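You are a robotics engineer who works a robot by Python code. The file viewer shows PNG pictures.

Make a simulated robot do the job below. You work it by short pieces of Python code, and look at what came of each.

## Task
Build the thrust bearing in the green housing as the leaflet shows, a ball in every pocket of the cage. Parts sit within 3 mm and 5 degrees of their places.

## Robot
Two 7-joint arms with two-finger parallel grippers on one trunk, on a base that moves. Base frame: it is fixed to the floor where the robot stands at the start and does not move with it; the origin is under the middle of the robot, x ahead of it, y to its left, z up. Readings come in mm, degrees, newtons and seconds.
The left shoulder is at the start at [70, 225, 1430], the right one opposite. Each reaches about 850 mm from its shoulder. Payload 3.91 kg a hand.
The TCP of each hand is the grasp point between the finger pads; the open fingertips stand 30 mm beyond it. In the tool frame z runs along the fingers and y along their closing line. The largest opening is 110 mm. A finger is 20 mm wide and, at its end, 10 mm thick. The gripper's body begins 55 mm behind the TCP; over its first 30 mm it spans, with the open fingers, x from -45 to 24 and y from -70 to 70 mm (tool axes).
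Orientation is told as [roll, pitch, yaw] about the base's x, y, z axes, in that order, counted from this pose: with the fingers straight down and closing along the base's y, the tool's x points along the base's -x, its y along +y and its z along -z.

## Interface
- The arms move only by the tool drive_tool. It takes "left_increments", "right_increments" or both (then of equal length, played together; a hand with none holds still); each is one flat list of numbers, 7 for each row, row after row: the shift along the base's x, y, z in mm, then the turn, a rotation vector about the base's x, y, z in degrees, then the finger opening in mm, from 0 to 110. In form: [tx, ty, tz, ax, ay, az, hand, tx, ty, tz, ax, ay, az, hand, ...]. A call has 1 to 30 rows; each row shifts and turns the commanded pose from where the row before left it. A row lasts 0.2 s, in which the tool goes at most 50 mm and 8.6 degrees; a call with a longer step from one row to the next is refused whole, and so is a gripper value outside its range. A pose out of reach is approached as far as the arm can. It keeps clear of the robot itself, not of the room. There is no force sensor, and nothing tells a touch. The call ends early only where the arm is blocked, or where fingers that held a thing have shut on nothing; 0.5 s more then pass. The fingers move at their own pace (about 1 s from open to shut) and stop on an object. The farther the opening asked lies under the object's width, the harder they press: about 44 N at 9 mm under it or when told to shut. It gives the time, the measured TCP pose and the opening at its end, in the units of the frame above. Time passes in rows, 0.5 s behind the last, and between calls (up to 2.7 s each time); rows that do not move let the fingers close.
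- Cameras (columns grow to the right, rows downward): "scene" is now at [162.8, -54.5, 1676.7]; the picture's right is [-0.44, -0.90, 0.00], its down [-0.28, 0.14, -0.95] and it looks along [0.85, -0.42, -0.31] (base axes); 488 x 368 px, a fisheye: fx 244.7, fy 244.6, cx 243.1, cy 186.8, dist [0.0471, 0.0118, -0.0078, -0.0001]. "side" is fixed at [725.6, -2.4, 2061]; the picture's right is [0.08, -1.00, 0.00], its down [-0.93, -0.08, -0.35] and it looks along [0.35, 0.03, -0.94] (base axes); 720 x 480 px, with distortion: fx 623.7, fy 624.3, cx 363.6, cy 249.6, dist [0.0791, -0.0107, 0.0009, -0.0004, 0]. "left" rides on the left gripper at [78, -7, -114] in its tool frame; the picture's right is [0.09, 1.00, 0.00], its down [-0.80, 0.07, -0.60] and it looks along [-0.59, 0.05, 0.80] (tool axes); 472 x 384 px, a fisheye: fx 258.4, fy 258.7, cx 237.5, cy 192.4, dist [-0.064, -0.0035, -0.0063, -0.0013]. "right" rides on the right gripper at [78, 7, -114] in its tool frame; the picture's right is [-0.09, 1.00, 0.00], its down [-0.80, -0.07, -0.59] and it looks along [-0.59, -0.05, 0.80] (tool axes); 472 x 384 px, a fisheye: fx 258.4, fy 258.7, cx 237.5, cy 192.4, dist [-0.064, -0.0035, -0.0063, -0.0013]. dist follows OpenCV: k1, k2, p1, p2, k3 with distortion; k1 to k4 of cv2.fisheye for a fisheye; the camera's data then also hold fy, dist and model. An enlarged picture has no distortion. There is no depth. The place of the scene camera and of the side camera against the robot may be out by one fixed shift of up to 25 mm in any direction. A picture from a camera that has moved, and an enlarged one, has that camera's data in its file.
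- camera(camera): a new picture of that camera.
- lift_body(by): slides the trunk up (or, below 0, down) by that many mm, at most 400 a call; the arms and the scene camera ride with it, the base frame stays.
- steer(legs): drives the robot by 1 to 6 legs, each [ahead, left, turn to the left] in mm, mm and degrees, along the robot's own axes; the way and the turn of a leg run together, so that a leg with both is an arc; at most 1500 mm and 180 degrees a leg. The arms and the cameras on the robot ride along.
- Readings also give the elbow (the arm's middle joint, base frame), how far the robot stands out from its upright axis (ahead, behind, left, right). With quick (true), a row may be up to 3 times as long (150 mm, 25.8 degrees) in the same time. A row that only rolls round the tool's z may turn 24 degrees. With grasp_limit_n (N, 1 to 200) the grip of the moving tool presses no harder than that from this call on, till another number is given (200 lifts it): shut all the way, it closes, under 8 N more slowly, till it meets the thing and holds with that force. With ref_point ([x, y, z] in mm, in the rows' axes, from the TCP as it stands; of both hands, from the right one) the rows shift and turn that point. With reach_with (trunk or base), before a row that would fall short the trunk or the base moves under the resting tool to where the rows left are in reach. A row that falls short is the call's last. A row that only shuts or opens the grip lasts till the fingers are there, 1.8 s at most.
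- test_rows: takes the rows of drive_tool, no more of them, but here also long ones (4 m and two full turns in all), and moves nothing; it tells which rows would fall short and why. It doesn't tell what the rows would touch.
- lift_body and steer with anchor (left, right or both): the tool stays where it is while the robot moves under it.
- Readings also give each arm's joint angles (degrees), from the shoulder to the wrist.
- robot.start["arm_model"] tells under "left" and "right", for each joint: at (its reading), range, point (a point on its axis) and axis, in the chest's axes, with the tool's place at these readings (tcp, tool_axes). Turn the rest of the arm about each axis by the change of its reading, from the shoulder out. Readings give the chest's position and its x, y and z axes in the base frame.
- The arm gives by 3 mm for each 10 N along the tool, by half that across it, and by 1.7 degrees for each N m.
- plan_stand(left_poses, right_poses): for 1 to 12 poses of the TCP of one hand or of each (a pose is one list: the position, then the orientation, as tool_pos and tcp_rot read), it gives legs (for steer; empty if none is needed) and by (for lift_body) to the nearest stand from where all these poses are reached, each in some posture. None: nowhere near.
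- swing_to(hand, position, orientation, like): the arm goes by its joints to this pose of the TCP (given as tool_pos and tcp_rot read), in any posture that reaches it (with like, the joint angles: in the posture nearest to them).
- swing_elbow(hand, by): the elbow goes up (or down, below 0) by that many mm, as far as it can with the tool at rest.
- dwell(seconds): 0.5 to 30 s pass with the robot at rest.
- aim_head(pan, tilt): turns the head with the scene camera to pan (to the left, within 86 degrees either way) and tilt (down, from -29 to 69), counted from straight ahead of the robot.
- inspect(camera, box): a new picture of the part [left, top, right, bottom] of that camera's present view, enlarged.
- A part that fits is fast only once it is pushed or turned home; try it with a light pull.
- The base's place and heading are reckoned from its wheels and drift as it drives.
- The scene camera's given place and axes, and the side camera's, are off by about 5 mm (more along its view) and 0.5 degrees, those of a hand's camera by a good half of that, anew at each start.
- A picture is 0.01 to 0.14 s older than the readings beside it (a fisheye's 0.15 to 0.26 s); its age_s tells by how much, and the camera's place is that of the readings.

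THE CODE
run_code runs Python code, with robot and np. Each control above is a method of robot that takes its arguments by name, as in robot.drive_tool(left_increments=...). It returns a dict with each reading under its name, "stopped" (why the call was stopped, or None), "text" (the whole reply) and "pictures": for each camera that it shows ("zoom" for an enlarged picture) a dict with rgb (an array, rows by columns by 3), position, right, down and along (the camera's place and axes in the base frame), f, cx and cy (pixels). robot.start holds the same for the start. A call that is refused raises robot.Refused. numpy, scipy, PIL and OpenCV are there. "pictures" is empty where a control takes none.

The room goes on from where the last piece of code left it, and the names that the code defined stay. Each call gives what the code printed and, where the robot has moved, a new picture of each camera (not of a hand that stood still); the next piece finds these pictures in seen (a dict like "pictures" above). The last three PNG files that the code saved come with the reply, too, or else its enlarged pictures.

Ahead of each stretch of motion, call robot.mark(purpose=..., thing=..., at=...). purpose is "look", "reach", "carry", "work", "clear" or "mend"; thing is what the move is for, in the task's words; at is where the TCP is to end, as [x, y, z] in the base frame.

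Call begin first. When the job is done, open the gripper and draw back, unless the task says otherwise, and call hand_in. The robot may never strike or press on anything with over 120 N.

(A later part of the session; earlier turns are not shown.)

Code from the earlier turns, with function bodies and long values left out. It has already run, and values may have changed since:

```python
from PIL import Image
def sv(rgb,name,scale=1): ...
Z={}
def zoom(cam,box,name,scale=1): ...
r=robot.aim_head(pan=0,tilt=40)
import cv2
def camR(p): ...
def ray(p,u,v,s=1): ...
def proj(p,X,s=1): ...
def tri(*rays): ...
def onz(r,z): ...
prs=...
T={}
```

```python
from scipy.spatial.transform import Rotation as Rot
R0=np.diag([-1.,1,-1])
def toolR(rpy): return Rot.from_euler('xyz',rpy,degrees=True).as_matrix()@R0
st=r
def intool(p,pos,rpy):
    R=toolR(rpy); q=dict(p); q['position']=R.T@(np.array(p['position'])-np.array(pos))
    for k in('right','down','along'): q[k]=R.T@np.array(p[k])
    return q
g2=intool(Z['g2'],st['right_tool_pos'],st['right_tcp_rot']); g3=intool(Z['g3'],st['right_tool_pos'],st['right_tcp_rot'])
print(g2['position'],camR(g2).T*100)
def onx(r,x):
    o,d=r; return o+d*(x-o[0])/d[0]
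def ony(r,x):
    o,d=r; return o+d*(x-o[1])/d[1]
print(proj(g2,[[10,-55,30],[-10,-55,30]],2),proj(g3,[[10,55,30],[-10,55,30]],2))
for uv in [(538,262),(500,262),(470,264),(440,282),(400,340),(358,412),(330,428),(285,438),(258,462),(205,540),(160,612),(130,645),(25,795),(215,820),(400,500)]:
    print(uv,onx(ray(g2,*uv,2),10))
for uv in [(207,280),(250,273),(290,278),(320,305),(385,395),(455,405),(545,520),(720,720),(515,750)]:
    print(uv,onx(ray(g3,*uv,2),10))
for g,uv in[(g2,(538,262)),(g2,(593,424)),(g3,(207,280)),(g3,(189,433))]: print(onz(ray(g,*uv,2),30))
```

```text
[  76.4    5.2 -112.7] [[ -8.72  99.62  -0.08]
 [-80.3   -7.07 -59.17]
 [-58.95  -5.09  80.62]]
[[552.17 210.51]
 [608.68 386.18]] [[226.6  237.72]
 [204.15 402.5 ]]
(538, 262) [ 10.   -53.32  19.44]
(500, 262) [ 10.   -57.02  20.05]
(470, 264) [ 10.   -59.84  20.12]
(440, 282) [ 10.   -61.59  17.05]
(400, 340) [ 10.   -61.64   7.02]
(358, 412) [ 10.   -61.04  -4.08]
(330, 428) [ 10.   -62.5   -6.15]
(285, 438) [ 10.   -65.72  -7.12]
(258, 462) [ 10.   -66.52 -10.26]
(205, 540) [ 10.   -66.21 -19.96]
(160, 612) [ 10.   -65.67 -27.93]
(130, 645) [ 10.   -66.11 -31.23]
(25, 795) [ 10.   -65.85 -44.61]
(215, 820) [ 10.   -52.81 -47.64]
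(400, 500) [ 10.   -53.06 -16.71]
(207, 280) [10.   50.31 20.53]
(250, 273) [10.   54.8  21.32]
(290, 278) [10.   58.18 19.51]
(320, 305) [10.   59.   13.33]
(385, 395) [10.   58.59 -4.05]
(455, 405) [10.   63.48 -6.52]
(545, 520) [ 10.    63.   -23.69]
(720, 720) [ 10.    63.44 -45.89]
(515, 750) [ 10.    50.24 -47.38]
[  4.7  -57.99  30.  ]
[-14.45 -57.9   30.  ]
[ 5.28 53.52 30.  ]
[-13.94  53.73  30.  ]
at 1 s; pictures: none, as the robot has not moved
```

```python
from scipy.optimize import least_squares
from scipy.ndimage import map_coordinates, gaussian_filter
from PIL import ImageDraw
def circ(c,r,n=120,a0=0,a1=360):
    t=np.radians(np.linspace(a0,a1,n,endpoint=False)); return np.c_[c[0]+r*np.cos(t),c[1]+r*np.sin(t),np.full(n,c[2])]
def fit3(p,pts,z,s=1):
    P=np.array([onz(ray(p,u,v,s),z) for u,v in pts])
    A=np.c_[2*P[:,0],2*P[:,1],np.ones(len(P))]; b=(P[:,:2]**2).sum(1); x=np.linalg.lstsq(A,b,rcond=None)[0]
    return np.array([x[0],x[1],z]),np.sqrt(x[2]+x[0]**2+x[1]**2)
def edges(p,c,r,w=4,n=120,a0=0,a1=360,thr=3):
    im=gaussian_filter(p['rgb'].astype(float),(0.7,0.7,0))
    uv=proj(p,circ(c,r,n,a0,a1)); uv2=proj(p,circ(c,r,n,a0+0.5,a1+0.5)); t=uv2-uv; t/=np.linalg.norm(t,axis=1)[:,None]; N=np.c_[-t[:,1],t[:,0]]
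    ss=np.arange(-w,w+.01,0.25); out=[]
    H,W=im.shape[:2]
    for q,nn in zip(uv,N):
        if not(w<q[0]<W-w-1 and w<q[1]<H-w-1): continue
        L=q+ss[:,None]*nn
        v=np.stack([map_coordinates(im[...,k],[L[:,1],L[:,0]],order=1) for k in range(3)],1)
        g=np.linalg.norm(v[4:]-v[:-4],axis=1); i=g.argmax()
        if g[i]>thr and 0<i<len(g)-1: out.append(L[i+2])
    return np.array(out)
def refine(p,c,r,w=4,fixr=False,**kw):
    c=np.array(c,float)
    for ww in (w,max(2,w/2),2):
        E=edges(p,c,r,ww,**kw); P=np.array([onz(ray(p,u,v),c[2]) for u,v in E])
        f=lambda x:np.linalg.norm(P[:,:2]-x[:2],axis=1)-(r if fixr else x[2])
        s=least_squares(f,[c[0],c[1],r],loss='cauchy',f_scale=0.2); c[:2]=s.x[:2]; r=r if fixr else s.x[2]
    res=s.fun
    return c,r,E[np.abs(res)<0.5],np.median(np.abs(res))
C={}
for k,(n,pts,z) in {'raceO':('p3',[(388,437),(510,320),(655,452),(531,571)],797.8),
 'raceI':('p3',[(454,440),(516,382),(588,448),(526,507)],797.8),
 'cageO':('p3',[(207,160),(332,48),(472,178),(347,291)],802.3),
 'cageI':('p3',[(277,165),(336,111),(401,172),(343,225)],802.3),
 'pocket':('p3',[(340,255),(364,232),(390,258),(366,280)],802.3),
 'rimI':('p5',[(294,315),(472,143),(666,322),(486,499)],818),
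 'rimO':('p5',[(268,315),(472,117),(693,322),(486,524)],818),
 'post':('p5',[(477,250),(513,217),(550,252),(514,286)],872),
 'postT':('p5',[(489,246),(514,223),(540,248),(515,271)],875),
 'plateO':('p1',[(234,360),(460,145),(632,300),(400,527)],795),
 'hubO':('p1',[(324,322),(412,239),(477,305),(388,388)],818),
 'hubI':('p1',[(360,318),(406,274),(441,308),(394,353)],818),
 }.items():
    c,rr=fit3(Z[n],pts,z,1.3); c,rr,E,m=refine(Z[n],c,rr,3); C[k]=(c,rr); print(k,c,round(2*rr,2),len(E),round(m,2))
yaw=25
print(robot.plan_stand(right_poses=[[1200,-334,820,0,0,yaw],[1310,-261,825,0,0,yaw],[1145,-178,850,0,0,yaw],[1145,-178,930,0,0,yaw],[1272,174,820,0,0,yaw]],left_poses=[[1001,575,830,0,0,yaw],[1145,-178,870,0,0,yaw]]))
```

```text
raceO [1199.9  -338.62  797.8 ] 104.42 120 0.12
raceI [1199.9  -338.61  797.8 ] 52.01 120 0.12
cageO [1310.72 -265.78  802.3 ] 106.31 119 0.12
cageI [1310.74 -265.79  802.3 ] 49.94 120 0.13
pocket [1273.04 -276.33  802.3 ] 20.19 120 0.0
rimI [1142.24 -182.24  818.  ] 106.01 99 0.11
rimO [1143.34 -182.58  818.  ] 119.91 118 0.09
post [1144.66 -183.22  872.  ] 20.04 120 0.08
postT [1144.65 -183.25  875.  ] 14.01 118 0.09
plateO [1001.75  572.64  795.  ] 103.56 104 0.11
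hubO [1001.21  570.98  818.  ] 39.54 114 0.1
hubI [1001.47  571.52  818.  ] 20.94 120 0.08
{'stopped': None, 'text': 'legs: [[975.0, -75.0, 0.0], [0.0, 0.0, 30.0]]\nby: 0.0', 'legs': [[975.0, -75.0, 0.0], [0.0, 0.0, 30.0]], 'by': 0.0, 'pictures': {}}
at 1 s; pictures: scene, side
```

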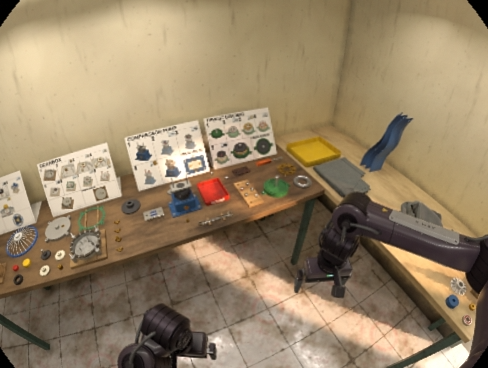

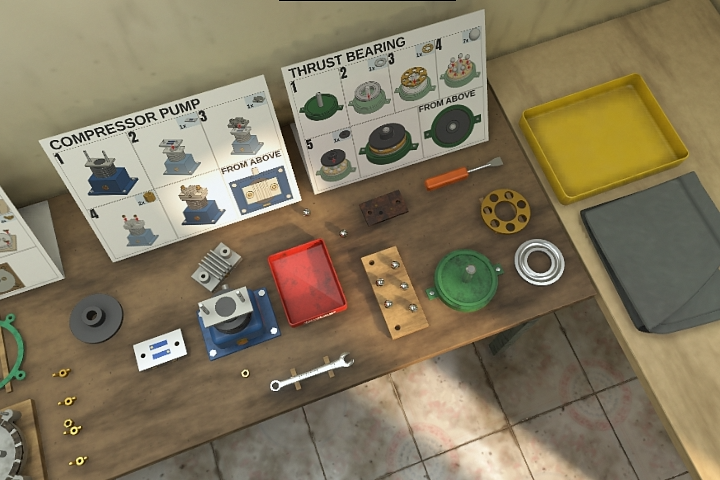

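```python
AM=robot.start['arm_model']
def fk(h,q,full=False):
    m=AM[h]; R=np.eye(3); t=np.zeros(3); pts=[];axs=[]
    for i in range(7):
        a=np.array(m['axis'][i]);a=a/np.linalg.norm(a); p=np.array(m['point'][i])
        pts.append(R@p+t); axs.append(R@a)
        Ri=Rot.from_rotvec(a*np.radians(q[i]-m['at'][i])).as_matrix()
        t=R@(p-Ri@p)+t; R=R@Ri
    P=R@np.array(m['tcp'])+t; RR=R@np.array(m['tool_axes']).T
    return (P,RR,np.array(pts),np.array(axs)) if full else (P,RR)
def ik(h,P,Rt,q0,it=80,mar=3):
    q=np.array(q0,float); rg=np.array(AM[h]['range'])
    for _ in range(it):
        p,R,pts,axs=fk(h,q,True)
        e=np.r_[P-p,200*Rot.from_matrix(Rt@R.T).as_rotvec()]
        if np.linalg.norm(e)<0.1: break
        J=np.r_[np.cross(axs,p-pts).T,200*axs.T]
        if np.linalg.norm(e)>60: e=e*60/np.linalg.norm(e)
        W=np.ones(7)
        for _2 in range(3):
            Jw=J*W; dq=np.degrees(Jw.T@np.linalg.solve(Jw@Jw.T+100*np.eye(6),e))
            bad=((q+dq<rg[:,0]+mar)&(dq<0))|((q+dq>rg[:,1]-mar)&(dq>0))
            if not bad.any(): break
            W[bad]=0
        q=np.clip(q+dq,rg[:,0]+mar,rg[:,1]-mar)
    p,R=fk(h,q); return q,np.linalg.norm(np.r_[P-p,200*Rot.from_matrix(Rt@R.T).as_rotvec()])
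sd=seen['side']
for uv in [(596,296),(400,367),(110,476),(500,85),(600,300),(700,478)]: print(uv,onz(ray(sd,*uv),787))
sc=seen['scene']
for uv in [(650,382),(940,680),(800,530),(0,592),(400,470)]: print(uv,onz(ray(sc,*uv,2),787))
for uv in [(590,528),(95,697),(98,577),(862,658)]: print('leg',uv,onz(ray(sc,*uv,2),0))
H=25.3; U=np.array([np.cos(np.radians(H)),np.sin(np.radians(H)),0]);V=np.array([-U[1],U[0],0]);C0=np.array([1144,-456,0])
def uv_(X): X=np.array(X)-C0; return np.array([X@U,X@V,X[2]])
tg={'race':[1200,-336,822],'cage':[1310,-263,825],'post':[1145,-180,850],'postH':[1145,-180,930],'b5':[1072,-72,833],'b7':[1272,174,820],'plate':[1001,575,830]}
for (u0,v0,cz) in [(-290,480,1280),(-290,480,1200),(-270,520,1200),(-270,540,1150)]:
  print(u0,v0,cz)
  for h,ks in (('right',['race','cage','post','postH','b5','b7']),('left',['b7','plate','postH','post'])):
    q=AM[h]['at']
    for k in ks:
        P=uv_(tg[k])-[u0,v0,cz]; q2,e=ik(h,P,toolR([0,0,0]),q); print('  ',h,k,P.round(),q2.round(),round(e,1),fk(h,q2,True)[2][3].round())
        q=q2
```

```text
(596, 296) [1137.19 -457.41  787.  ]
(400, 367) [952.38 -57.48 787.  ]
(110, 476) [706.62 475.12 787.  ]
(500, 85) [1646.26 -252.79  787.  ]
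(600, 300) [1129.17 -465.16  787.  ]
(700, 478) [ 799.23 -627.34  787.  ]
(650, 382) [1132.05 -443.4   787.  ]
(940, 680) [ 237.13 -886.21  787.  ]
(800, 530) [ 638.2 -682.4  787. ]
(0, 592) [ 394.31 1109.41  787.  ]
(400, 470) [836.11 191.73 787.  ]
leg (590, 528) [1170.97 -400.63    0.  ]
leg (95, 697) [ 329.23 1383.67   -0.  ]
leg (98, 577) [ 803.49 1600.28    0.  ]
leg (862, 658) [  491.64 -1368.37     0.  ]
-290 480 1280
   right race [ 392. -395. -458.] [ 66.  71. -98.  95. -60. -10. 111.] 0.0 [ 169. -502.  -49.]
   right cage [ 523. -376. -455.] [ 71.  48. -96.  63. -66.  -2. 105.] 0.0 [ 269. -434.  -72.]
   right post [ 409. -231. -430.] [ 67.  53. -94. 102. -71. -18. 137.] 0.1 [ 248. -450.  -76.]
   right postH [ 409. -231. -350.] [ 80.  56. -95. 111. -80. -10. 145.] 0.0 [ 248. -461.  -33.]
   right b5 [ 389. -102. -447.] [  69.   32. -100.   99.  -72.  -21.  156.] 0.0 [ 313. -365.  -96.]
   right b7 [ 675.   35. -460.] [  74.  -11. -115.   24.  -52.   11.  133.] 68.7 [ 345. -150.  -86.]
   left b7 [ 675.   35. -460.] [ 56. -11. -15.  19. -18. -68.  35.] 29.5 [ 319.  163. -149.]
   left plate [ 601.  513. -450.] [ 60.  26.  11.   7.  -8. -70. -21.] 0.1 [ 308.  361. -117.]
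   left postH [ 409. -231. -350.] [  56.  -15.   42.   12.  -81. -112.   84.] 278.0 [ 319.  162. -150.]
   left post [ 409. -231. -430.] [ 49. -19. -67.  48. -75. -49. 138.] 43.0 [ 282.  110. -173.]
-290 480 1200
   right race [ 392. -395. -378.] [ 73.  77. -93. 104. -72.  -8. 115.] 0.1 [ 147. -512.  -24.]
   right cage [ 523. -376. -375.] [ 78.  53. -92.  72. -76.  -3. 109.] 0.0 [ 256. -453.  -41.]
   right post [ 409. -231. -350.] [ 80.  56. -95. 111. -80. -10. 145.] 0.0 [ 248. -461.  -33.]
   right postH [ 409. -231. -270.] [ 105.   56. -110.  118.  -80.    5.  151.] 0.0 [ 246. -461.   44.]
   right b5 [ 389. -102. -367.] [  91.   31. -112.  110.  -69.   -6.  168.] 0.0 [ 333. -363.   -1.]
   right b7 [ 675.   35. -380.] [  89.   -6. -127.   41.  -49.   23.  151.] 62.1 [ 362. -175.  -14.]
   left b7 [ 675.   35. -380.] [ 64. -16.  -8.  15.   0. -79.  17.] 4.6 [ 334.  142. -107.]
   left plate [ 601.  513. -370.] [ 48.  23.  20.  39. -14. -91. -16.] 0.0 [ 282.  350. -169.]
   left postH [ 409. -231. -270.] [  29.  -16.  -62.   90.   25. -111.   41.] 73.0 [ 211.  124. -243.]
   left post [ 409. -231. -350.] [ 20. -16. -56.  83.  -5. -95.  62.] 63.9 [ 174.  125. -262.]
-270 520 1200
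   right race [ 372. -435. -378.] [ 73.  84. -94. 103. -70.  -6. 109.] 0.0 [ 117. -520.  -16.]
   right cage [ 503. -416. -375.] [ 77.  59. -92.  74. -75.  -3. 104.] 0.0 [ 232. -472.  -38.]
   right post [ 389. -271. -350.] [ 75.  65. -90. 115. -81. -11. 139.] 0.1 [ 208. -486.  -37.]
   right postH [ 389. -271. -270.] [ 109.   64. -114.  121.  -80.    4.  145.] 0.0 [ 207. -487.   41.]
   right b5 [ 369. -142. -367.] [  93.   39. -116.  117.  -68.   -8.  166.] 0.0 [ 310. -399.    7.]
   right b7 [ 655.   -5. -380.] [  86.  -12. -131.   27.  -57.   31.  142.] 28.7 [ 355. -147.  -34.]
   left b7 [ 655.   -5. -380.] [ 65. -20.  -9.  12.   1. -79.  21.] 0.1 [ 329.  122. -101.]
   left plate [ 581.  473. -370.] [ 38.  17.  22.  57. -11. -98. -17.] 0.0 [ 258.  320. -212.]
   left postH [ 389. -271. -270.] [  30.  -14.  -70.   95.   32. -112.   41.] 109.7 [ 217.  137. -244.]
   left post [ 389. -271. -350.] [ 22. -20. -66.  79.  28. -97.  40.] 71.7 [ 176.  106. -253.]
-270 540 1150
   right race [ 372. -455. -328.] [ 78.  87. -90. 104. -79.  -3. 106.] 0.0 [ 100. -523.   -6.]
   right cage [ 503. -436. -325.] [  89.   62. -101.   75.  -79.    2.  104.] 0.0 [ 225. -479.   -6.]
   right post [ 389. -291. -300.] [  98.   68. -107.  119.  -80.   -2.  140.] 0.0 [ 195. -495.   13.]
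   right postH [ 389. -291. -220.] [ 131.   64. -129.  122.  -80.   13.  143.] 0.0 [ 183. -488.   86.]
   right b5 [ 369. -162. -317.] [ 111.   40. -127.  124.  -63.    2.  169.] 0.0 [ 293. -405.   78.]
   right b7 [ 655.  -25. -330.] [  96.  -12. -143.   37.  -51.   46.  154.] 23.5 [ 358. -152.   16.]
   left b7 [ 655.  -25. -330.] [ 72. -19. -10.   9. -24. -81.  45.] 0.1 [341. 124. -68.]
   left plate [ 581.  453. -320.] [  51.   16.   38.   47.  -73. -111.   35.] 0.0 [ 297.  321. -168.]
   left postH [ 389. -291. -220.] [  32.  -17.  -69.   96.   28. -111.   45.] 118.9 [ 221.  123. -236.]
   left post [ 389. -291. -300.] [ 21. -17. -62.  87.  -7. -92.  72.] 102.7 [ 179.  124. -259.]
at 1 s; pictures: none, as the robot has not moved
```

```python
tg['b6']=[1229,88,822];tg['b1']=[1162,-29,833]
for (x0,y0,cz) in [(670,-60,1280),(670,-60,1230),(690,-100,1280),(690,-100,1250)]:
  print(x0,y0,cz,uv_([x0,y0,0]))
  for h,ks in (('right',['race','cage','post','postH','b5','b1','b6']),('left',['b6','b7','plate','postH','post'])):
    q=AM[h]['at']
    for k in ks:
        P=np.array(tg[k])-[x0,y0,cz]; q2,e=ik(h,P,toolR([0,0,0]),q); print('  ',h,k,P.round(),q2.round(),round(e,1),fk(h,q2,True)[2][3].round())
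        q=q2
zoom('left',[90,0,310,80],'ba',2)
```

```text
670 -60 1280 [-259.3   560.58    0.  ]
   right race [ 530 -276 -458] [ 71.  39. -96.  67. -67.  -7. 117.] 0.0 [ 297. -398.  -82.]
   right cage [ 640 -203 -455] [  75.   -1. -142.   15.  -53.   41.  128.] 0.1 [ 351. -204.  -94.]
   right post [ 475 -120 -430] [  88.   24. -119.   87.  -60.   -0.  153.] 0.0 [ 346. -330.  -21.]
   right postH [ 475 -120 -350] [  96.   28. -115.   95.  -67.    4.  156.] 0.0 [ 339. -348.   23.]
   right b5 [ 402  -12 -447] [  79.   12. -113.   89.  -65.  -10.  167.] 0.0 [ 357. -267.  -60.]
   right b1 [ 492   31 -447] [  79.   -3. -113.   60.  -65.    2.  155.] 0.0 [ 358. -192.  -63.]
   right b6 [ 559  148 -458] [  75.  -16. -114.   39.  -55.    4.  151.] 52.5 [ 338. -122.  -78.]
   left b6 [ 559  148 -458] [ 23.  -4.  -8.  69.  -0. -93.   9.] 0.0 [ 203.  204. -267.]
   left b7 [ 602  234 -460] [ 32.   1.   1.  57.  -4. -89.   3.] 0.1 [ 243.  231. -243.]
   left plate [ 331  635 -450] [ 12.  18.  60.  73. -23. -95. -39.] 0.1 [ 137.  337. -270.]
   left postH [ 475 -120 -350] [  30.  -20.  -43.   70.   25. -106.   21.] 0.0 [ 216.  112. -234.]
   left post [ 475 -120 -430] [ 25. -20. -36.  62.   2. -94.  38.] 0.0 [ 199.  112. -244.]
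670 -60 1230 [-259.3   560.58    0.  ]
   right race [ 530 -276 -408] [ 75.  42. -94.  73. -73.  -6. 120.] 0.0 [ 293. -412.  -61.]
   right cage [ 640 -203 -405] [  78.    0. -115.   11.  -72.   21.  107.] 0.1 [ 358. -208.  -71.]
   right post [ 475 -120 -380] [  74.  -11. -142.   11.  -72.   54.  122.] 119.7 [ 342. -153.  -95.]
   right postH [ 475 -120 -300] [  81.  -11. -142.   11.  -72.   61.  122.] 156.5 [ 352. -154.  -62.]
   right b5 [ 402  -12 -397] [  66.  -11. -114.   11.  -72.   37.  117.] 168.2 [ 330. -148. -122.]
   right b1 [ 492   31 -397] [ 77.   2. -97.  63. -78.  -8. 151.] 0.1 [ 358. -213.  -69.]
   right b6 [ 559  148 -408] [ 73. -12. -91.  42. -67. -13. 140.] 50.8 [ 343. -144.  -85.]
   left b6 [ 559  148 -408] [  24.   -4.   -8.   76.   -0. -101.    9.] 0.1 [ 206.  204. -265.]
   left b7 [ 602  234 -410] [ 32.   0.   1.  65.  -3. -97.   2.] 0.0 [ 242.  229. -243.]
   left plate [ 331  635 -400] [  14.   18.   60.   80.  -18. -103.  -44.] 0.1 [ 146.  334. -269.]
   left postH [ 475 -120 -300] [  32.  -19.  -42.   76.   22. -112.   25.] 5.4 [ 226.  113. -228.]
   left post [ 475 -120 -380] [  27.  -20.  -40.   68.   17. -101.   27.] 0.1 [ 206.  111. -240.]
690 -100 1280 [-258.31  515.87    0.  ]
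   right race [ 510 -236 -458] [ 70.  38. -96.  74. -68. -10. 124.] 0.0 [ 298. -395.  -86.]
   right cage [ 620 -163 -455] [  72.   -3. -109.   10.  -69.   13.  109.] 0.1 [ 349. -190.  -96.]
   right post [ 455  -80 -430] [  76.   23. -103.   86.  -71.  -11.  152.] 0.0 [ 340. -324.  -71.]
   right postH [ 455  -80 -350] [ 83.  26. -98.  94. -80.  -6. 158.] 0.0 [ 342. -337.  -33.]
   right b5 [ 382   28 -447] [  72.    7. -104.   85.  -72.  -17.  168.] 0.0 [ 350. -243.  -97.]
   right b1 [ 472   71 -447] [  73.   -7. -104.   55.  -71.   -6.  153.] 0.0 [ 348. -168.  -87.]
   right b6 [ 539  188 -458] [ 43. -19. -42.  39. -40. -67.  84.] 49.6 [ 267. -112. -193.]
   left b6 [ 539  188 -458] [ 18.  -1.  -4.  76.  -0. -95.   5.] 0.1 [ 180.  217. -278.]
   left b7 [ 582  274 -460] [ 28.   3.   5.  63.  -4. -91.  -2.] 0.0 [ 223.  242. -256.]
   left plate [ 311  675 -450] [ 13.  24.  62.  65. -22. -93. -43.] 0.0 [ 136.  365. -257.]
   left postH [ 455  -80 -350] [  21.  -15.  -36.   84.    1. -109.   38.] 0.0 [ 183.  135. -261.]
   left post [ 455  -80 -430] [ 18. -14. -36.  75.   1. -98.  38.] 0.0 [ 173.  142. -268.]
690 -100 1250 [-258.31  515.87    0.  ]
   right race [ 510 -236 -428] [ 72.  40. -94.  78. -72.  -9. 126.] 0.0 [ 296. -403.  -73.]
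   right cage [ 620 -163 -425] [ 76.   6. -99.  26. -73.   3. 112.] 0.1 [ 356. -237.  -76.]
   right post [ 455  -80 -400] [ 73.  25. -93.  88. -79. -15. 152.] 0.0 [ 334. -333.  -81.]
   right postH [ 455  -80 -320] [ 89.  26. -99.  96. -80.  -2. 160.] 0.0 [ 344. -339.   -7.]
   right b5 [ 382   28 -417] [ 71.   9. -97.  88. -79. -18. 169.] 0.0 [ 349. -251.  -98.]
   right b1 [ 472   71 -417] [ 74.  -5. -98.  58. -76. -10. 153.] 0.0 [ 351. -178.  -83.]
   right b6 [ 539  188 -428] [ 72. -19. -98.  36. -64.  -9. 144.] 53.2 [ 329. -107.  -86.]
   left b6 [ 539  188 -428] [ 19.  -1.  -4.  81.  -0. -99.   5.] 0.0 [ 182.  217. -277.]
   left b7 [ 582  274 -430] [ 28.   3.   5.  68.  -3. -96.  -3.] 0.0 [ 223.  241. -256.]
   left plate [ 311  675 -420] [ 14.  23.  63.  70. -19. -98. -46.] 0.0 [ 141.  362. -257.]
   left postH [ 455  -80 -320] [  22.  -16.  -35.   86.   -0. -112.   38.] 6.7 [ 187.  131. -258.]
   left post [ 455  -80 -400] [  19.  -14.  -36.   79.   -0. -102.   38.] 0.0 [ 175.  140. -267.]
ba 1.33 times; it has an f, cx and cy of its own 343.0 337.9 537.5 (472, 472, 3)
at 1 s; pictures: ba.png
```

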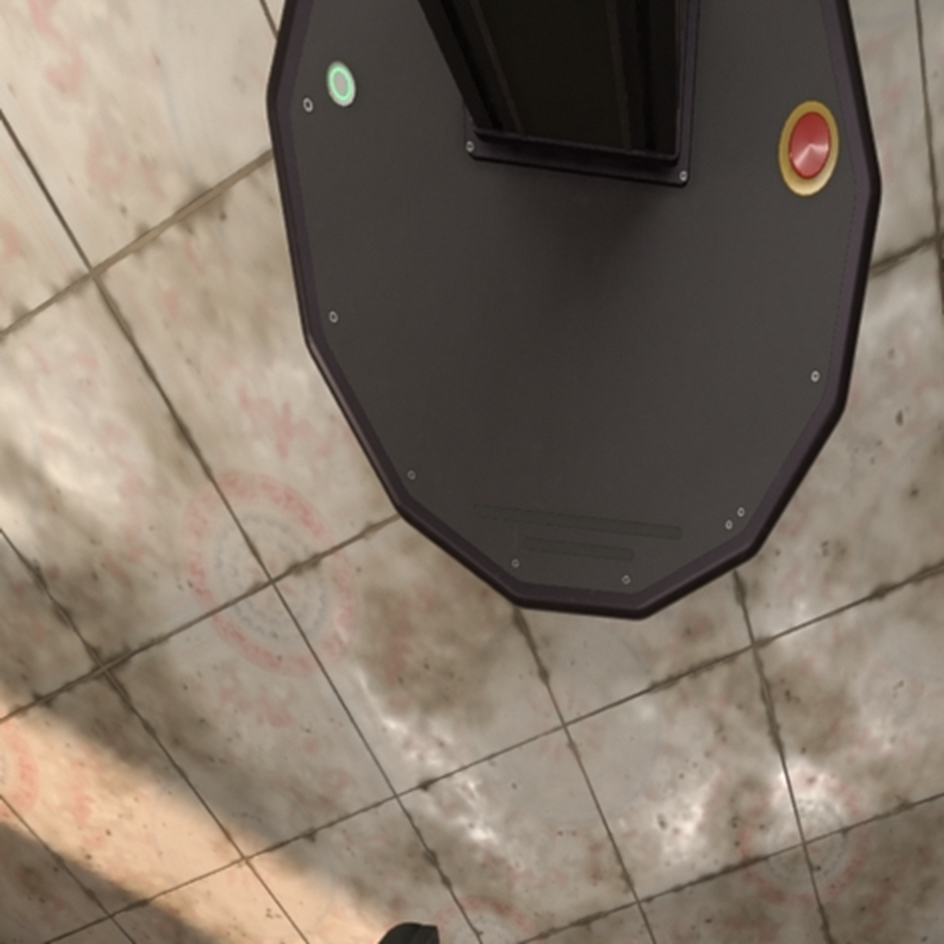

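```python
tg['b5H']=[1072,-72,920]
for (x0,y0,cz) in [(725,-95,1320),(725,-95,1300)]:
  print(x0,y0,cz,uv_([x0,y0,0]))
  for h,ks in (('right',['race','post','postH','cage']),('left',['b5','b5H','b6','b7','plate','postH','post'])):
    q=AM[h]['at']
    for k in ks:
        P=np.array(tg[k])-[x0,y0,cz]; q2,e=ik(h,P,toolR([0,0,0]),q); print('  ',h,k,P.round(),q2.round(),round(e,1),fk(h,q2,True)[2][3].round())
        q=q2
for z in (200,300):
  print([onz(ray(Z['ba'],u,v,2),z) for u,v in [(580,612),(268,95),(880,190),(575,150)]])
```

```text
725 -95 1320 [-224.53  505.44    0.  ]
   right race [ 475 -241 -498] [ 65.  41. -97.  78. -62. -13. 125.] 0.0 [ 282. -406. -102.]
   right post [ 420  -85 -470] [ 64.  26. -95.  87. -72. -22. 149.] 0.0 [ 316. -339. -121.]
   right postH [ 420  -85 -390] [ 74.  29. -94.  98. -80. -15. 158.] 0.0 [ 328. -351.  -76.]
   right cage [ 585 -168 -495] [  69.   11. -102.   35.  -65.    1.  116.] 0.0 [ 344. -261. -108.]
   left b5 [ 347   23 -487] [ -5.   4. -36. 100.  -0. -94.  36.] 0.0 [  55.  234. -300.]
   left b5H [ 347   23 -400] [  -4.    2.  -36.  112.   -0. -108.   36.] 0.0 [  64.  227. -301.]
   left b6 [ 504  183 -498] [ 11.  -1.  -5.  79.  -5. -90.  10.] 0.0 [ 146.  219. -290.]
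   left b7 [ 547  269 -500] [ 20.   3.   6.  67.  -9. -87.   3.] 0.0 [ 190.  242. -273.]
   left plate [ 276  670 -490] [  8.  23.  66.  64. -30. -87. -39.] 0.0 [ 113.  359. -265.]
   left postH [ 420  -85 -390] [  13.  -16.  -32.   85.  -25. -106.   58.] 0.1 [ 148.  131. -273.]
   left post [ 420  -85 -470] [ 14. -12. -35.  74. -24. -93.  61.] 0.0 [ 155.  152. -277.]
725 -95 1300 [-224.53  505.44    0.  ]
   right race [ 475 -241 -478] [ 67.  43. -97.  81. -65. -13. 126.] 0.0 [ 281. -413.  -93.]
   right post [ 420  -85 -450] [ 66.  27. -94.  90. -74. -21. 151.] 0.0 [ 319. -343. -111.]
   right postH [ 420  -85 -370] [  84.   28. -103.  101.  -75.   -8.  162.] 0.0 [ 338. -348.  -32.]
   right cage [ 585 -168 -475] [  75.   13. -112.   43.  -62.    8.  125.] 0.0 [ 351. -273.  -81.]
   left b5 [ 347   23 -467] [ -5.   4. -36. 103.  -0. -97.  36.] 0.0 [  55.  234. -300.]
   left b5H [ 347   23 -380] [  -3.    2.  -36.  114.   -0. -111.   36.] 0.0 [  68.  223. -300.]
   left b6 [ 504  183 -478] [ 11.  -1.  -5.  82.  -4. -93.   9.] 0.0 [ 145.  218. -290.]
   left b7 [ 547  269 -480] [ 20.   2.   6.  70.  -8. -91.   1.] 0.0 [ 189.  239. -274.]
   left plate [ 276  670 -470] [  9.  22.  67.  68. -27. -91. -42.] 0.0 [ 118.  353. -267.]
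   left postH [ 420  -85 -370] [  14.  -16.  -34.   87.  -15. -109.   52.] 0.0 [ 151.  133. -273.]
   left post [ 420  -85 -450] [ 13. -12. -36.  78. -15. -96.  53.] 0.0 [ 150.  150. -278.]
[array([255.62,  -3.03, 200.  ]), array([ -85.27, -267.61,  200.  ]), array([-80.64, 261.77, 200.  ]), array([-79.02,  -8.93, 200.  ])]
[array([250.69,   8.03, 300.  ]), array([ -54.67, -228.98,  300.  ]), array([-50.53, 245.23, 300.  ]), array([-49.07,   2.75, 300.  ])]
at 1 s; pictures: none, as the robot has not moved
```

```python
robot.mark(purpose="reach",thing="lower race on the bench",at=[1184,-320,945])
r=robot.steer(legs=[[725,-95,0]]); print(r['stopped'],r['text'])
r=robot.aim_head(pan=-15,tilt=60); st=r; print(r['text'])
```

```text
None time: 6.1
left_tool_pos: [1029.6, 5.6, 1044.9]
left_tcp_rot: [0.1, 0.2, -0.8]
left_width: 110.0
left_joint angles: [-22.5, 11.9, -25.9, 132.2, 0.5, -106.8, 27.9]
left_elbow: [719.2, 176.1, 1149.7]
right_tool_pos: [1199.1, -334.9, 1054.1]
right_tcp_rot: [0.1, 0.2, -0.9]
right_width: 110.1
right_joint angles: [75.6, 49.1, -91.7, 98.8, -78.8, -11.2, 138.7]
right_elbow: [1009.4, -545.8, 1374.7]
trunk travel left (down, up): [-925.0, 15.0]
robot x, y, heading: [742.9, -102.5, -0.8]
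stands out: [530.0, 265.0, 345.0, 508.0]
chest position: [748.8, -102.6, 1430.4]
chest axes: [[0.9999, -0.0146, -0.0045], [0.0146, 0.9999, 0.0008], [0.0045, -0.0008, 1.0]]
head pan, tilt: [0.0, 40.0]
time: 7.3
left_tool_pos: [1030.3, 5.8, 1045.5]
left_tcp_rot: [0.1, 0.1, -0.8]
left_width: 110.0
left_joint angles: [-22.3, 11.7, -25.8, 131.9, 0.5, -106.9, 27.7]
left_elbow: [720.1, 179.1, 1147.9]
right_tool_pos: [1198.0, -334.8, 1052.7]
right_tcp_rot: [0.1, 0.1, -0.9]
right_width: 110.1
right_joint angles: [75.6, 48.9, -91.7, 98.4, -78.8, -11.2, 138.5]
right_elbow: [1009.2, -541.5, 1375.0]
trunk travel left (down, up): [-925.0, 15.0]
robot x, y, heading: [742.4, -102.5, -0.8]
stands out: [530.0, 265.0, 344.0, 508.0]
chest position: [746.4, -102.5, 1429.6]
chest axes: [[0.9999, -0.0146, -0.003], [0.0146, 0.9999, 0.0008], [0.0029, -0.0008, 1.0]]
head pan, tilt: [-14.9, 59.9]
at 7 s; pictures: scene, right, left, side
```

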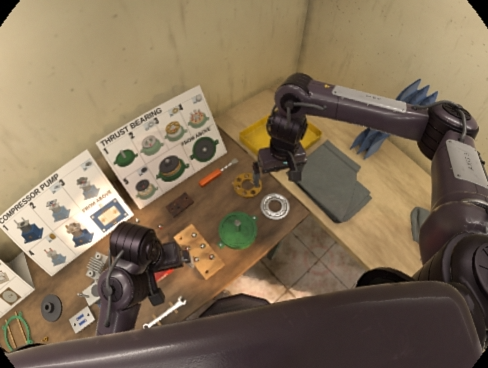

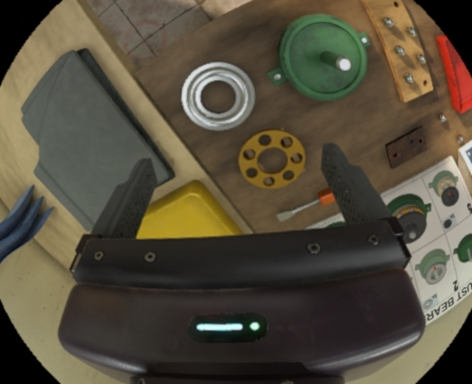

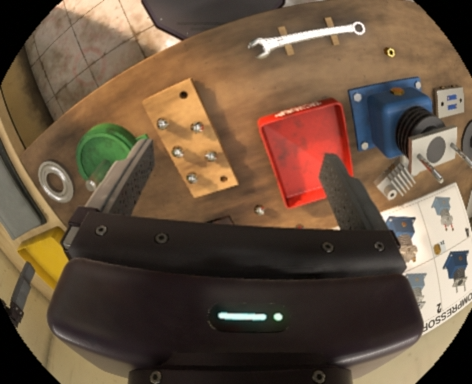

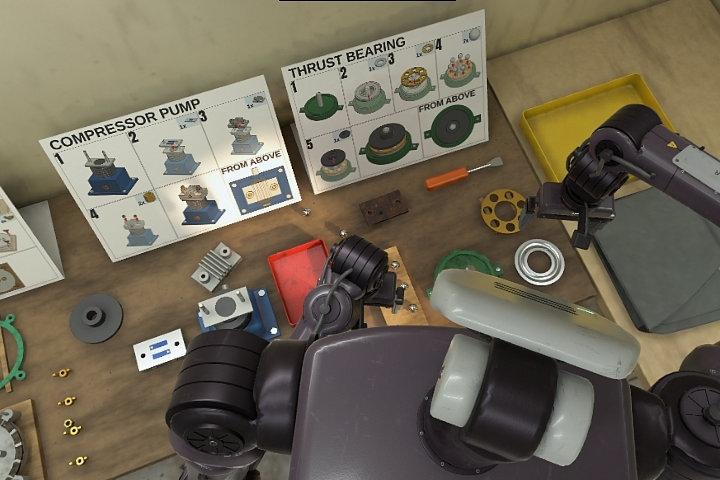

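```python
def zm(cam,box,name,scale=2):
    r=robot.inspect(camera=cam,box=[int(round(b)) for b in box]); z=r['pictures']['zoom']; z['cam']=cam; Z[name]=z
    if scale: sv(z['rgb'],name+'.png',scale)
    return z
for k in Z: Z[k]['cam']={'l':'side','p':'side','s':'scene'}.get(k[0],None)
Z['g2']['cam']=Z['g3']['cam']='right'
zm('left',[90,125,190,225],'Lf1',0);zm('left',[295,135,395,235],'Lf2',0)
zm('left',[125,75,255,205],'L0rack',0);zm('left',[235,185,315,245],'L0b6',0);zm('left',[30,115,150,215],'L0h',0)
zm('right',[365,5,471,150],'R0rack',0)
zm('scene',[208,200,268,260],'S1h',0);zm('scene',[225,160,295,230],'S1rc',0);zm('scene',[165,218,229,282],'S1rack',0);zm('scene',[25,280,80,335],'S1plate',0)
zm('right',[170,50,266,146],'R0race');zm('right',[230,118,314,202],'R0cage');zm('right',[262,2,378,112],'R0h')
for h,n in (('right','R0h'),('left','Lf1')):
    q=intool(Z[n],st[h+'_tool_pos'],st[h+'_tcp_rot']); print(q['position'],camR(q).T*100)
print(robot.inspect.__doc__, robot.camera(camera='right').keys())
```

```text
[  77.14    8.09 -115.85] [[ -8.86  99.61   0.06]
 [-80.14  -7.09 -59.39]
 [-59.15  -5.31  80.45]]
[  77.7    -7.39 -113.18] [[  8.7   99.62  -0.08]
 [-80.19   6.96 -59.34]
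 [-59.11   5.23  80.49]]
None dict_keys(['stopped', 'text', 'taken', 'pictures'])
at 7 s; pictures: R0race.png, R0cage.png, R0h.png
```

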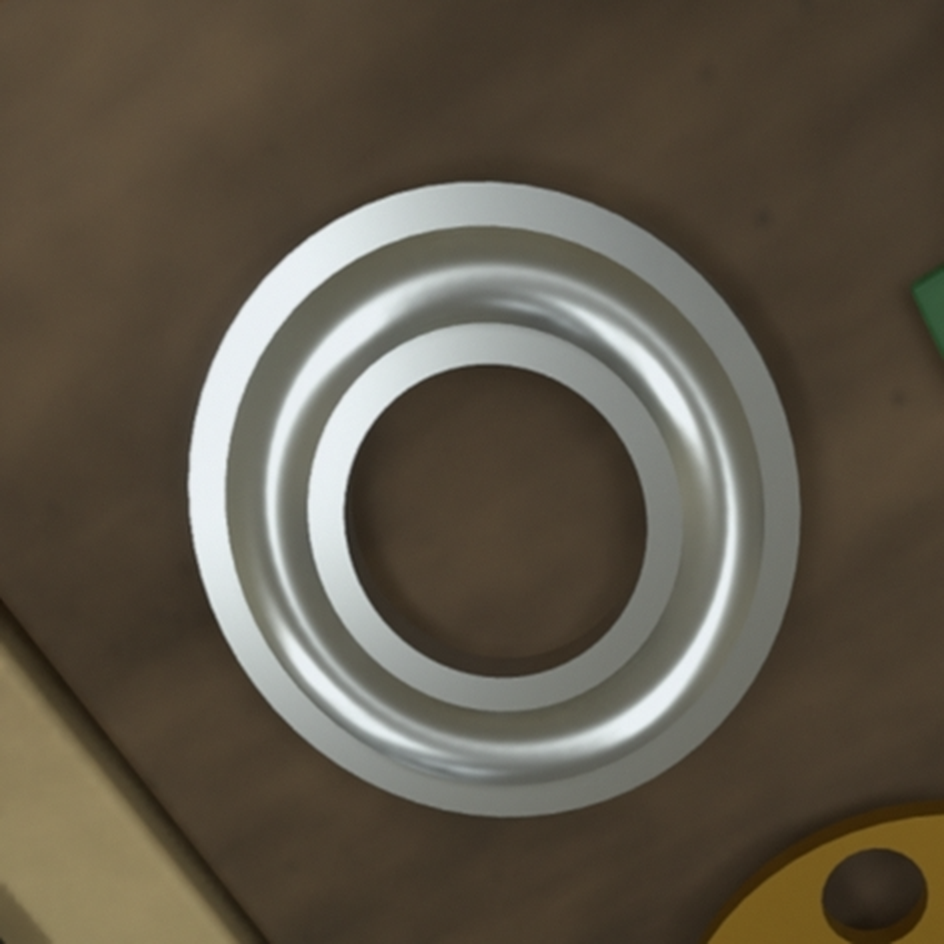

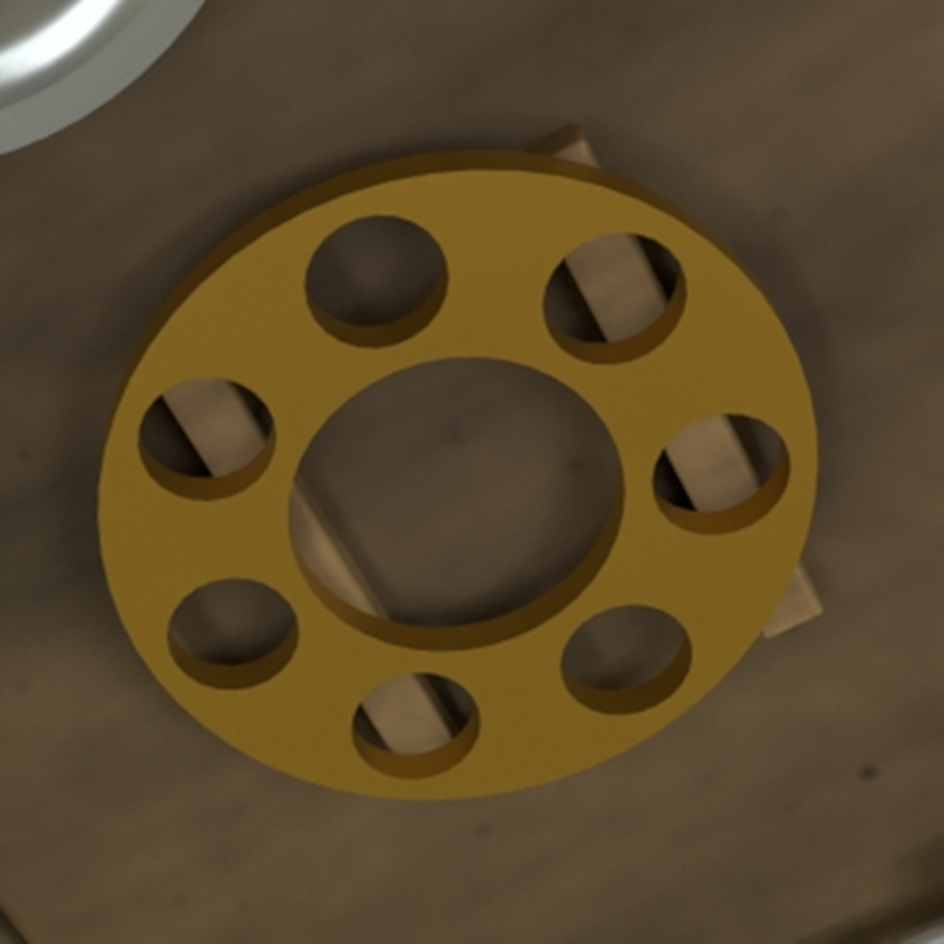

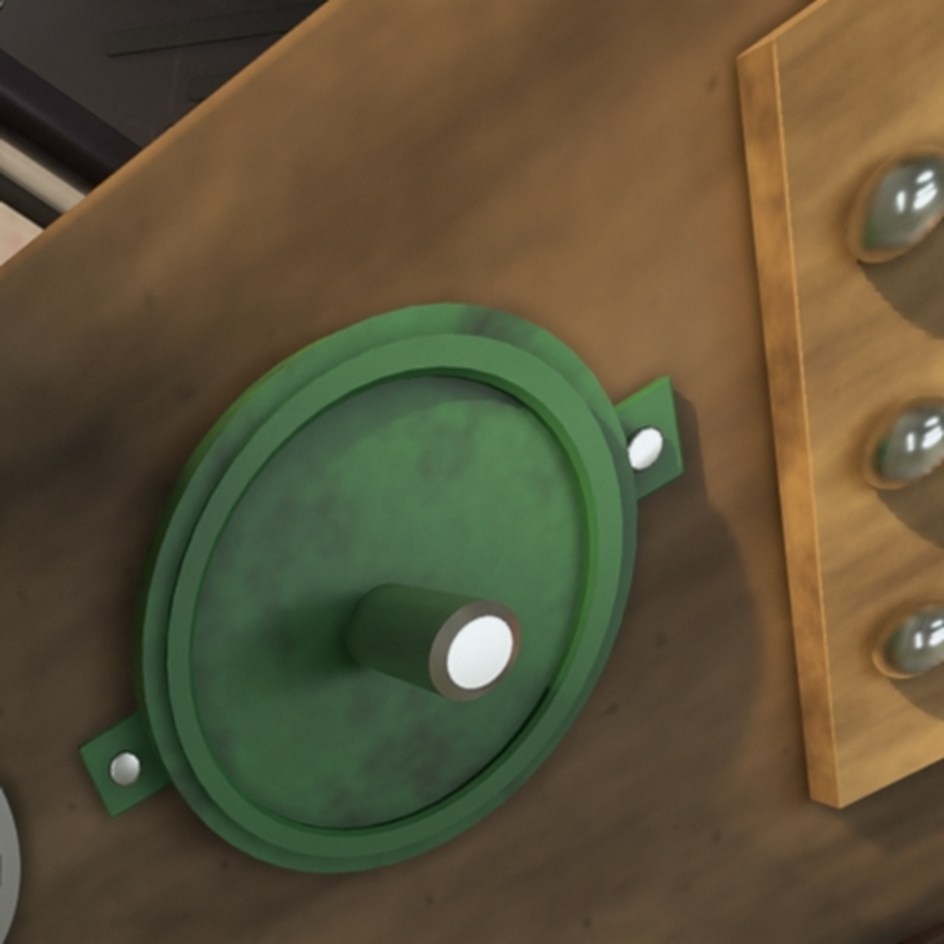

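```python
def mont(names,fn,s=1.5,cols=2):
    ims=[Image.fromarray(Z[n]['rgb'].astype(np.uint8)) if isinstance(n,str) else n for n in names]
    ims=[i.resize((int(i.width*s),int(i.height*s)),Image.LANCZOS) for i in ims]
    w=max(i.width for i in ims);h=max(i.height for i in ims)
    M=Image.new('RGB',(w*min(cols,len(ims)),h*((len(ims)+cols-1)//cols)))
    for k,i in enumerate(ims): M.paste(i,(w*(k%cols),h*(k//cols)))
    M.save(fn)
mont(['S1h','S1rc','S1rack','S1plate'],'m1.png',1.3)
mont(['L0rack','L0b6','L0h','R0rack'],'m2.png',1.3)
mont(['Lf1','Lf2'],'m3.png',1.5)
```

```text
at 7 s; pictures: m1.png, m2.png, m3.png
```

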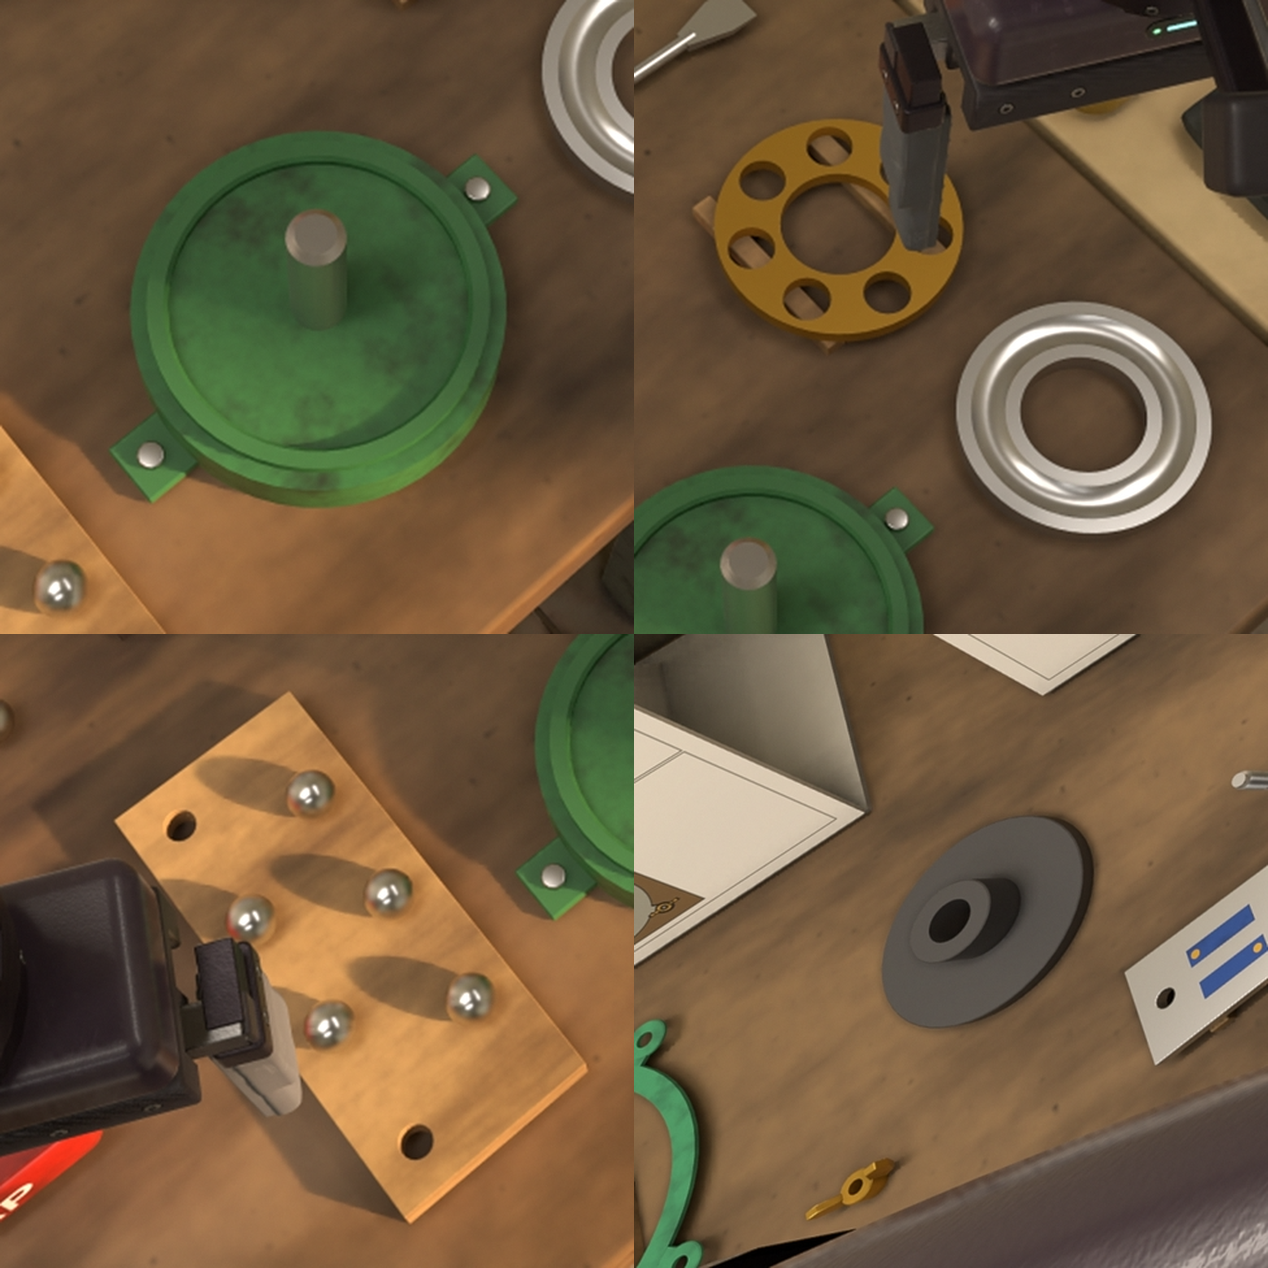

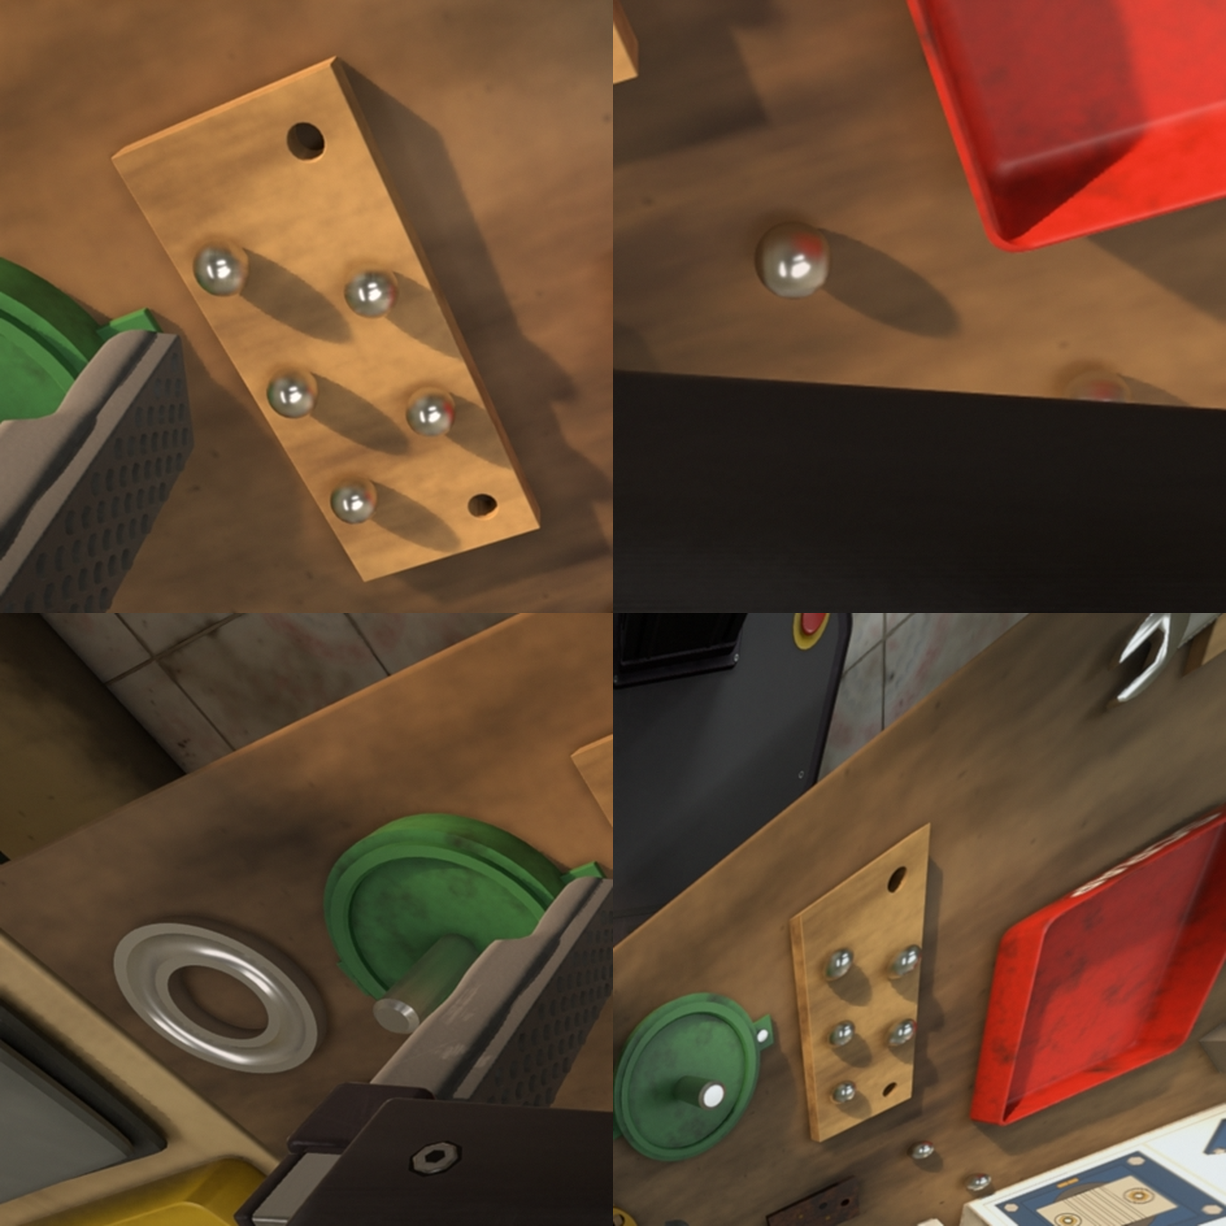

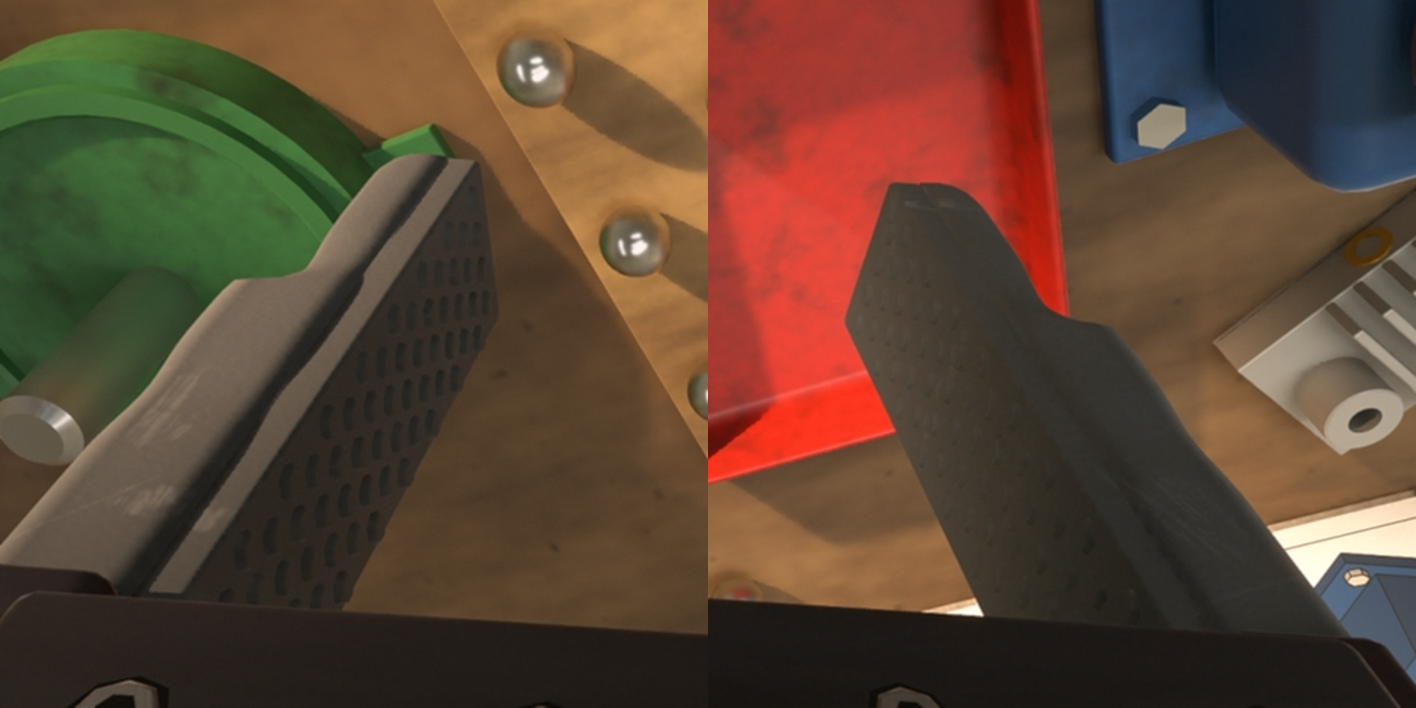

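```python
for p in (robot.start['pictures']['right'],Z['g2'],Z['g3'],seen['right'],Z['R0h'],Z['R0race'],robot.start['pictures']['left'],Z['ba'],seen['left'],Z['Lf1'],robot.start['pictures']['side'],Z['p5'],seen['side']):
    print(p['position'],np.array(p['along'])*100,np.array(p['right'])*100)
F0=dict(seen)
robot.mark(purpose="reach",thing="lower race",at=[1198,-335,943])
st=robot.lift_body(by=-110); print(st['stopped'],st['text'])
```

```text
[ 383.1 -219.  1167.3] [ 59.17  -5.09 -80.45] [ 8.85 99.61  0.21]
[ 382.5 -220.  1167.1] [ 58.95  -5.09 -80.61] [ 8.72 99.62  0.08]
[ 382.5 -220.  1167.1] [ 58.95  -5.09 -80.61] [ 8.72 99.62  0.08]
[1121.2 -325.7 1168.7] [ 58.92  -6.09 -80.57] [10.42 99.46  0.1 ]
[1121.2 -325.7 1168.7] [ 58.92  -6.09 -80.57] [10.42 99.46  0.1 ]
[1121.2 -325.7 1168.7] [ 58.92  -6.09 -80.57] [10.42 99.46  0.1 ]
[ 207.9  103.6 1159.8] [ 59.05   5.28 -80.53] [-8.75 99.61  0.11]
[ 208.3  103.1 1159.5] [ 58.97   5.33 -80.59] [-8.74 99.61  0.19]
[ 952.7   -0.7 1158.8] [ 59.04   4.54 -80.59] [-7.31 99.73  0.27]
[ 952.7   -0.7 1158.8] [ 59.04   4.54 -80.59] [-7.31 99.73  0.27]
[ 725.6   -2.4 2061. ] [ 34.85   2.94 -93.69] [  8.41 -99.65   0.  ]
[ 725.6   -2.4 2061. ] [ 34.85   2.94 -93.69] [  8.41 -99.65   0.  ]
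[ 725.7   -2.4 2061. ] [ 34.85   2.94 -93.69] [  8.41 -99.65   0.  ]
None time: 9.2
left_tool_pos: [1029.7, 4.5, 935.6]
left_tcp_rot: [0.1, 0.1, -0.9]
left_width: 110.0
left_joint angles: [-22.2, 11.5, -25.8, 131.9, 0.3, -107.0, 27.8]
left_elbow: [721.6, 174.5, 1038.6]
right_tool_pos: [1198.6, -334.2, 945.1]
right_tcp_rot: [0.1, 0.1, -0.9]
right_width: 110.1
right_joint angles: [75.6, 49.0, -91.6, 98.4, -78.9, -11.1, 138.5]
right_elbow: [1012.5, -544.8, 1266.2]
trunk travel left (down, up): [-815.0, 125.0]
robot x, y, heading: [742.4, -102.5, -0.8]
stands out: [529.0, 265.0, 344.0, 508.0]
chest position: [744.9, -104.0, 1319.2]
chest axes: [[0.9999, -0.0146, -0.0027], [0.0147, 0.9999, 0.0008], [0.0027, -0.0008, 1.0]]
head pan, tilt: [-14.9, 59.9]
at 9 s; pictures: scene, right, left, side
```

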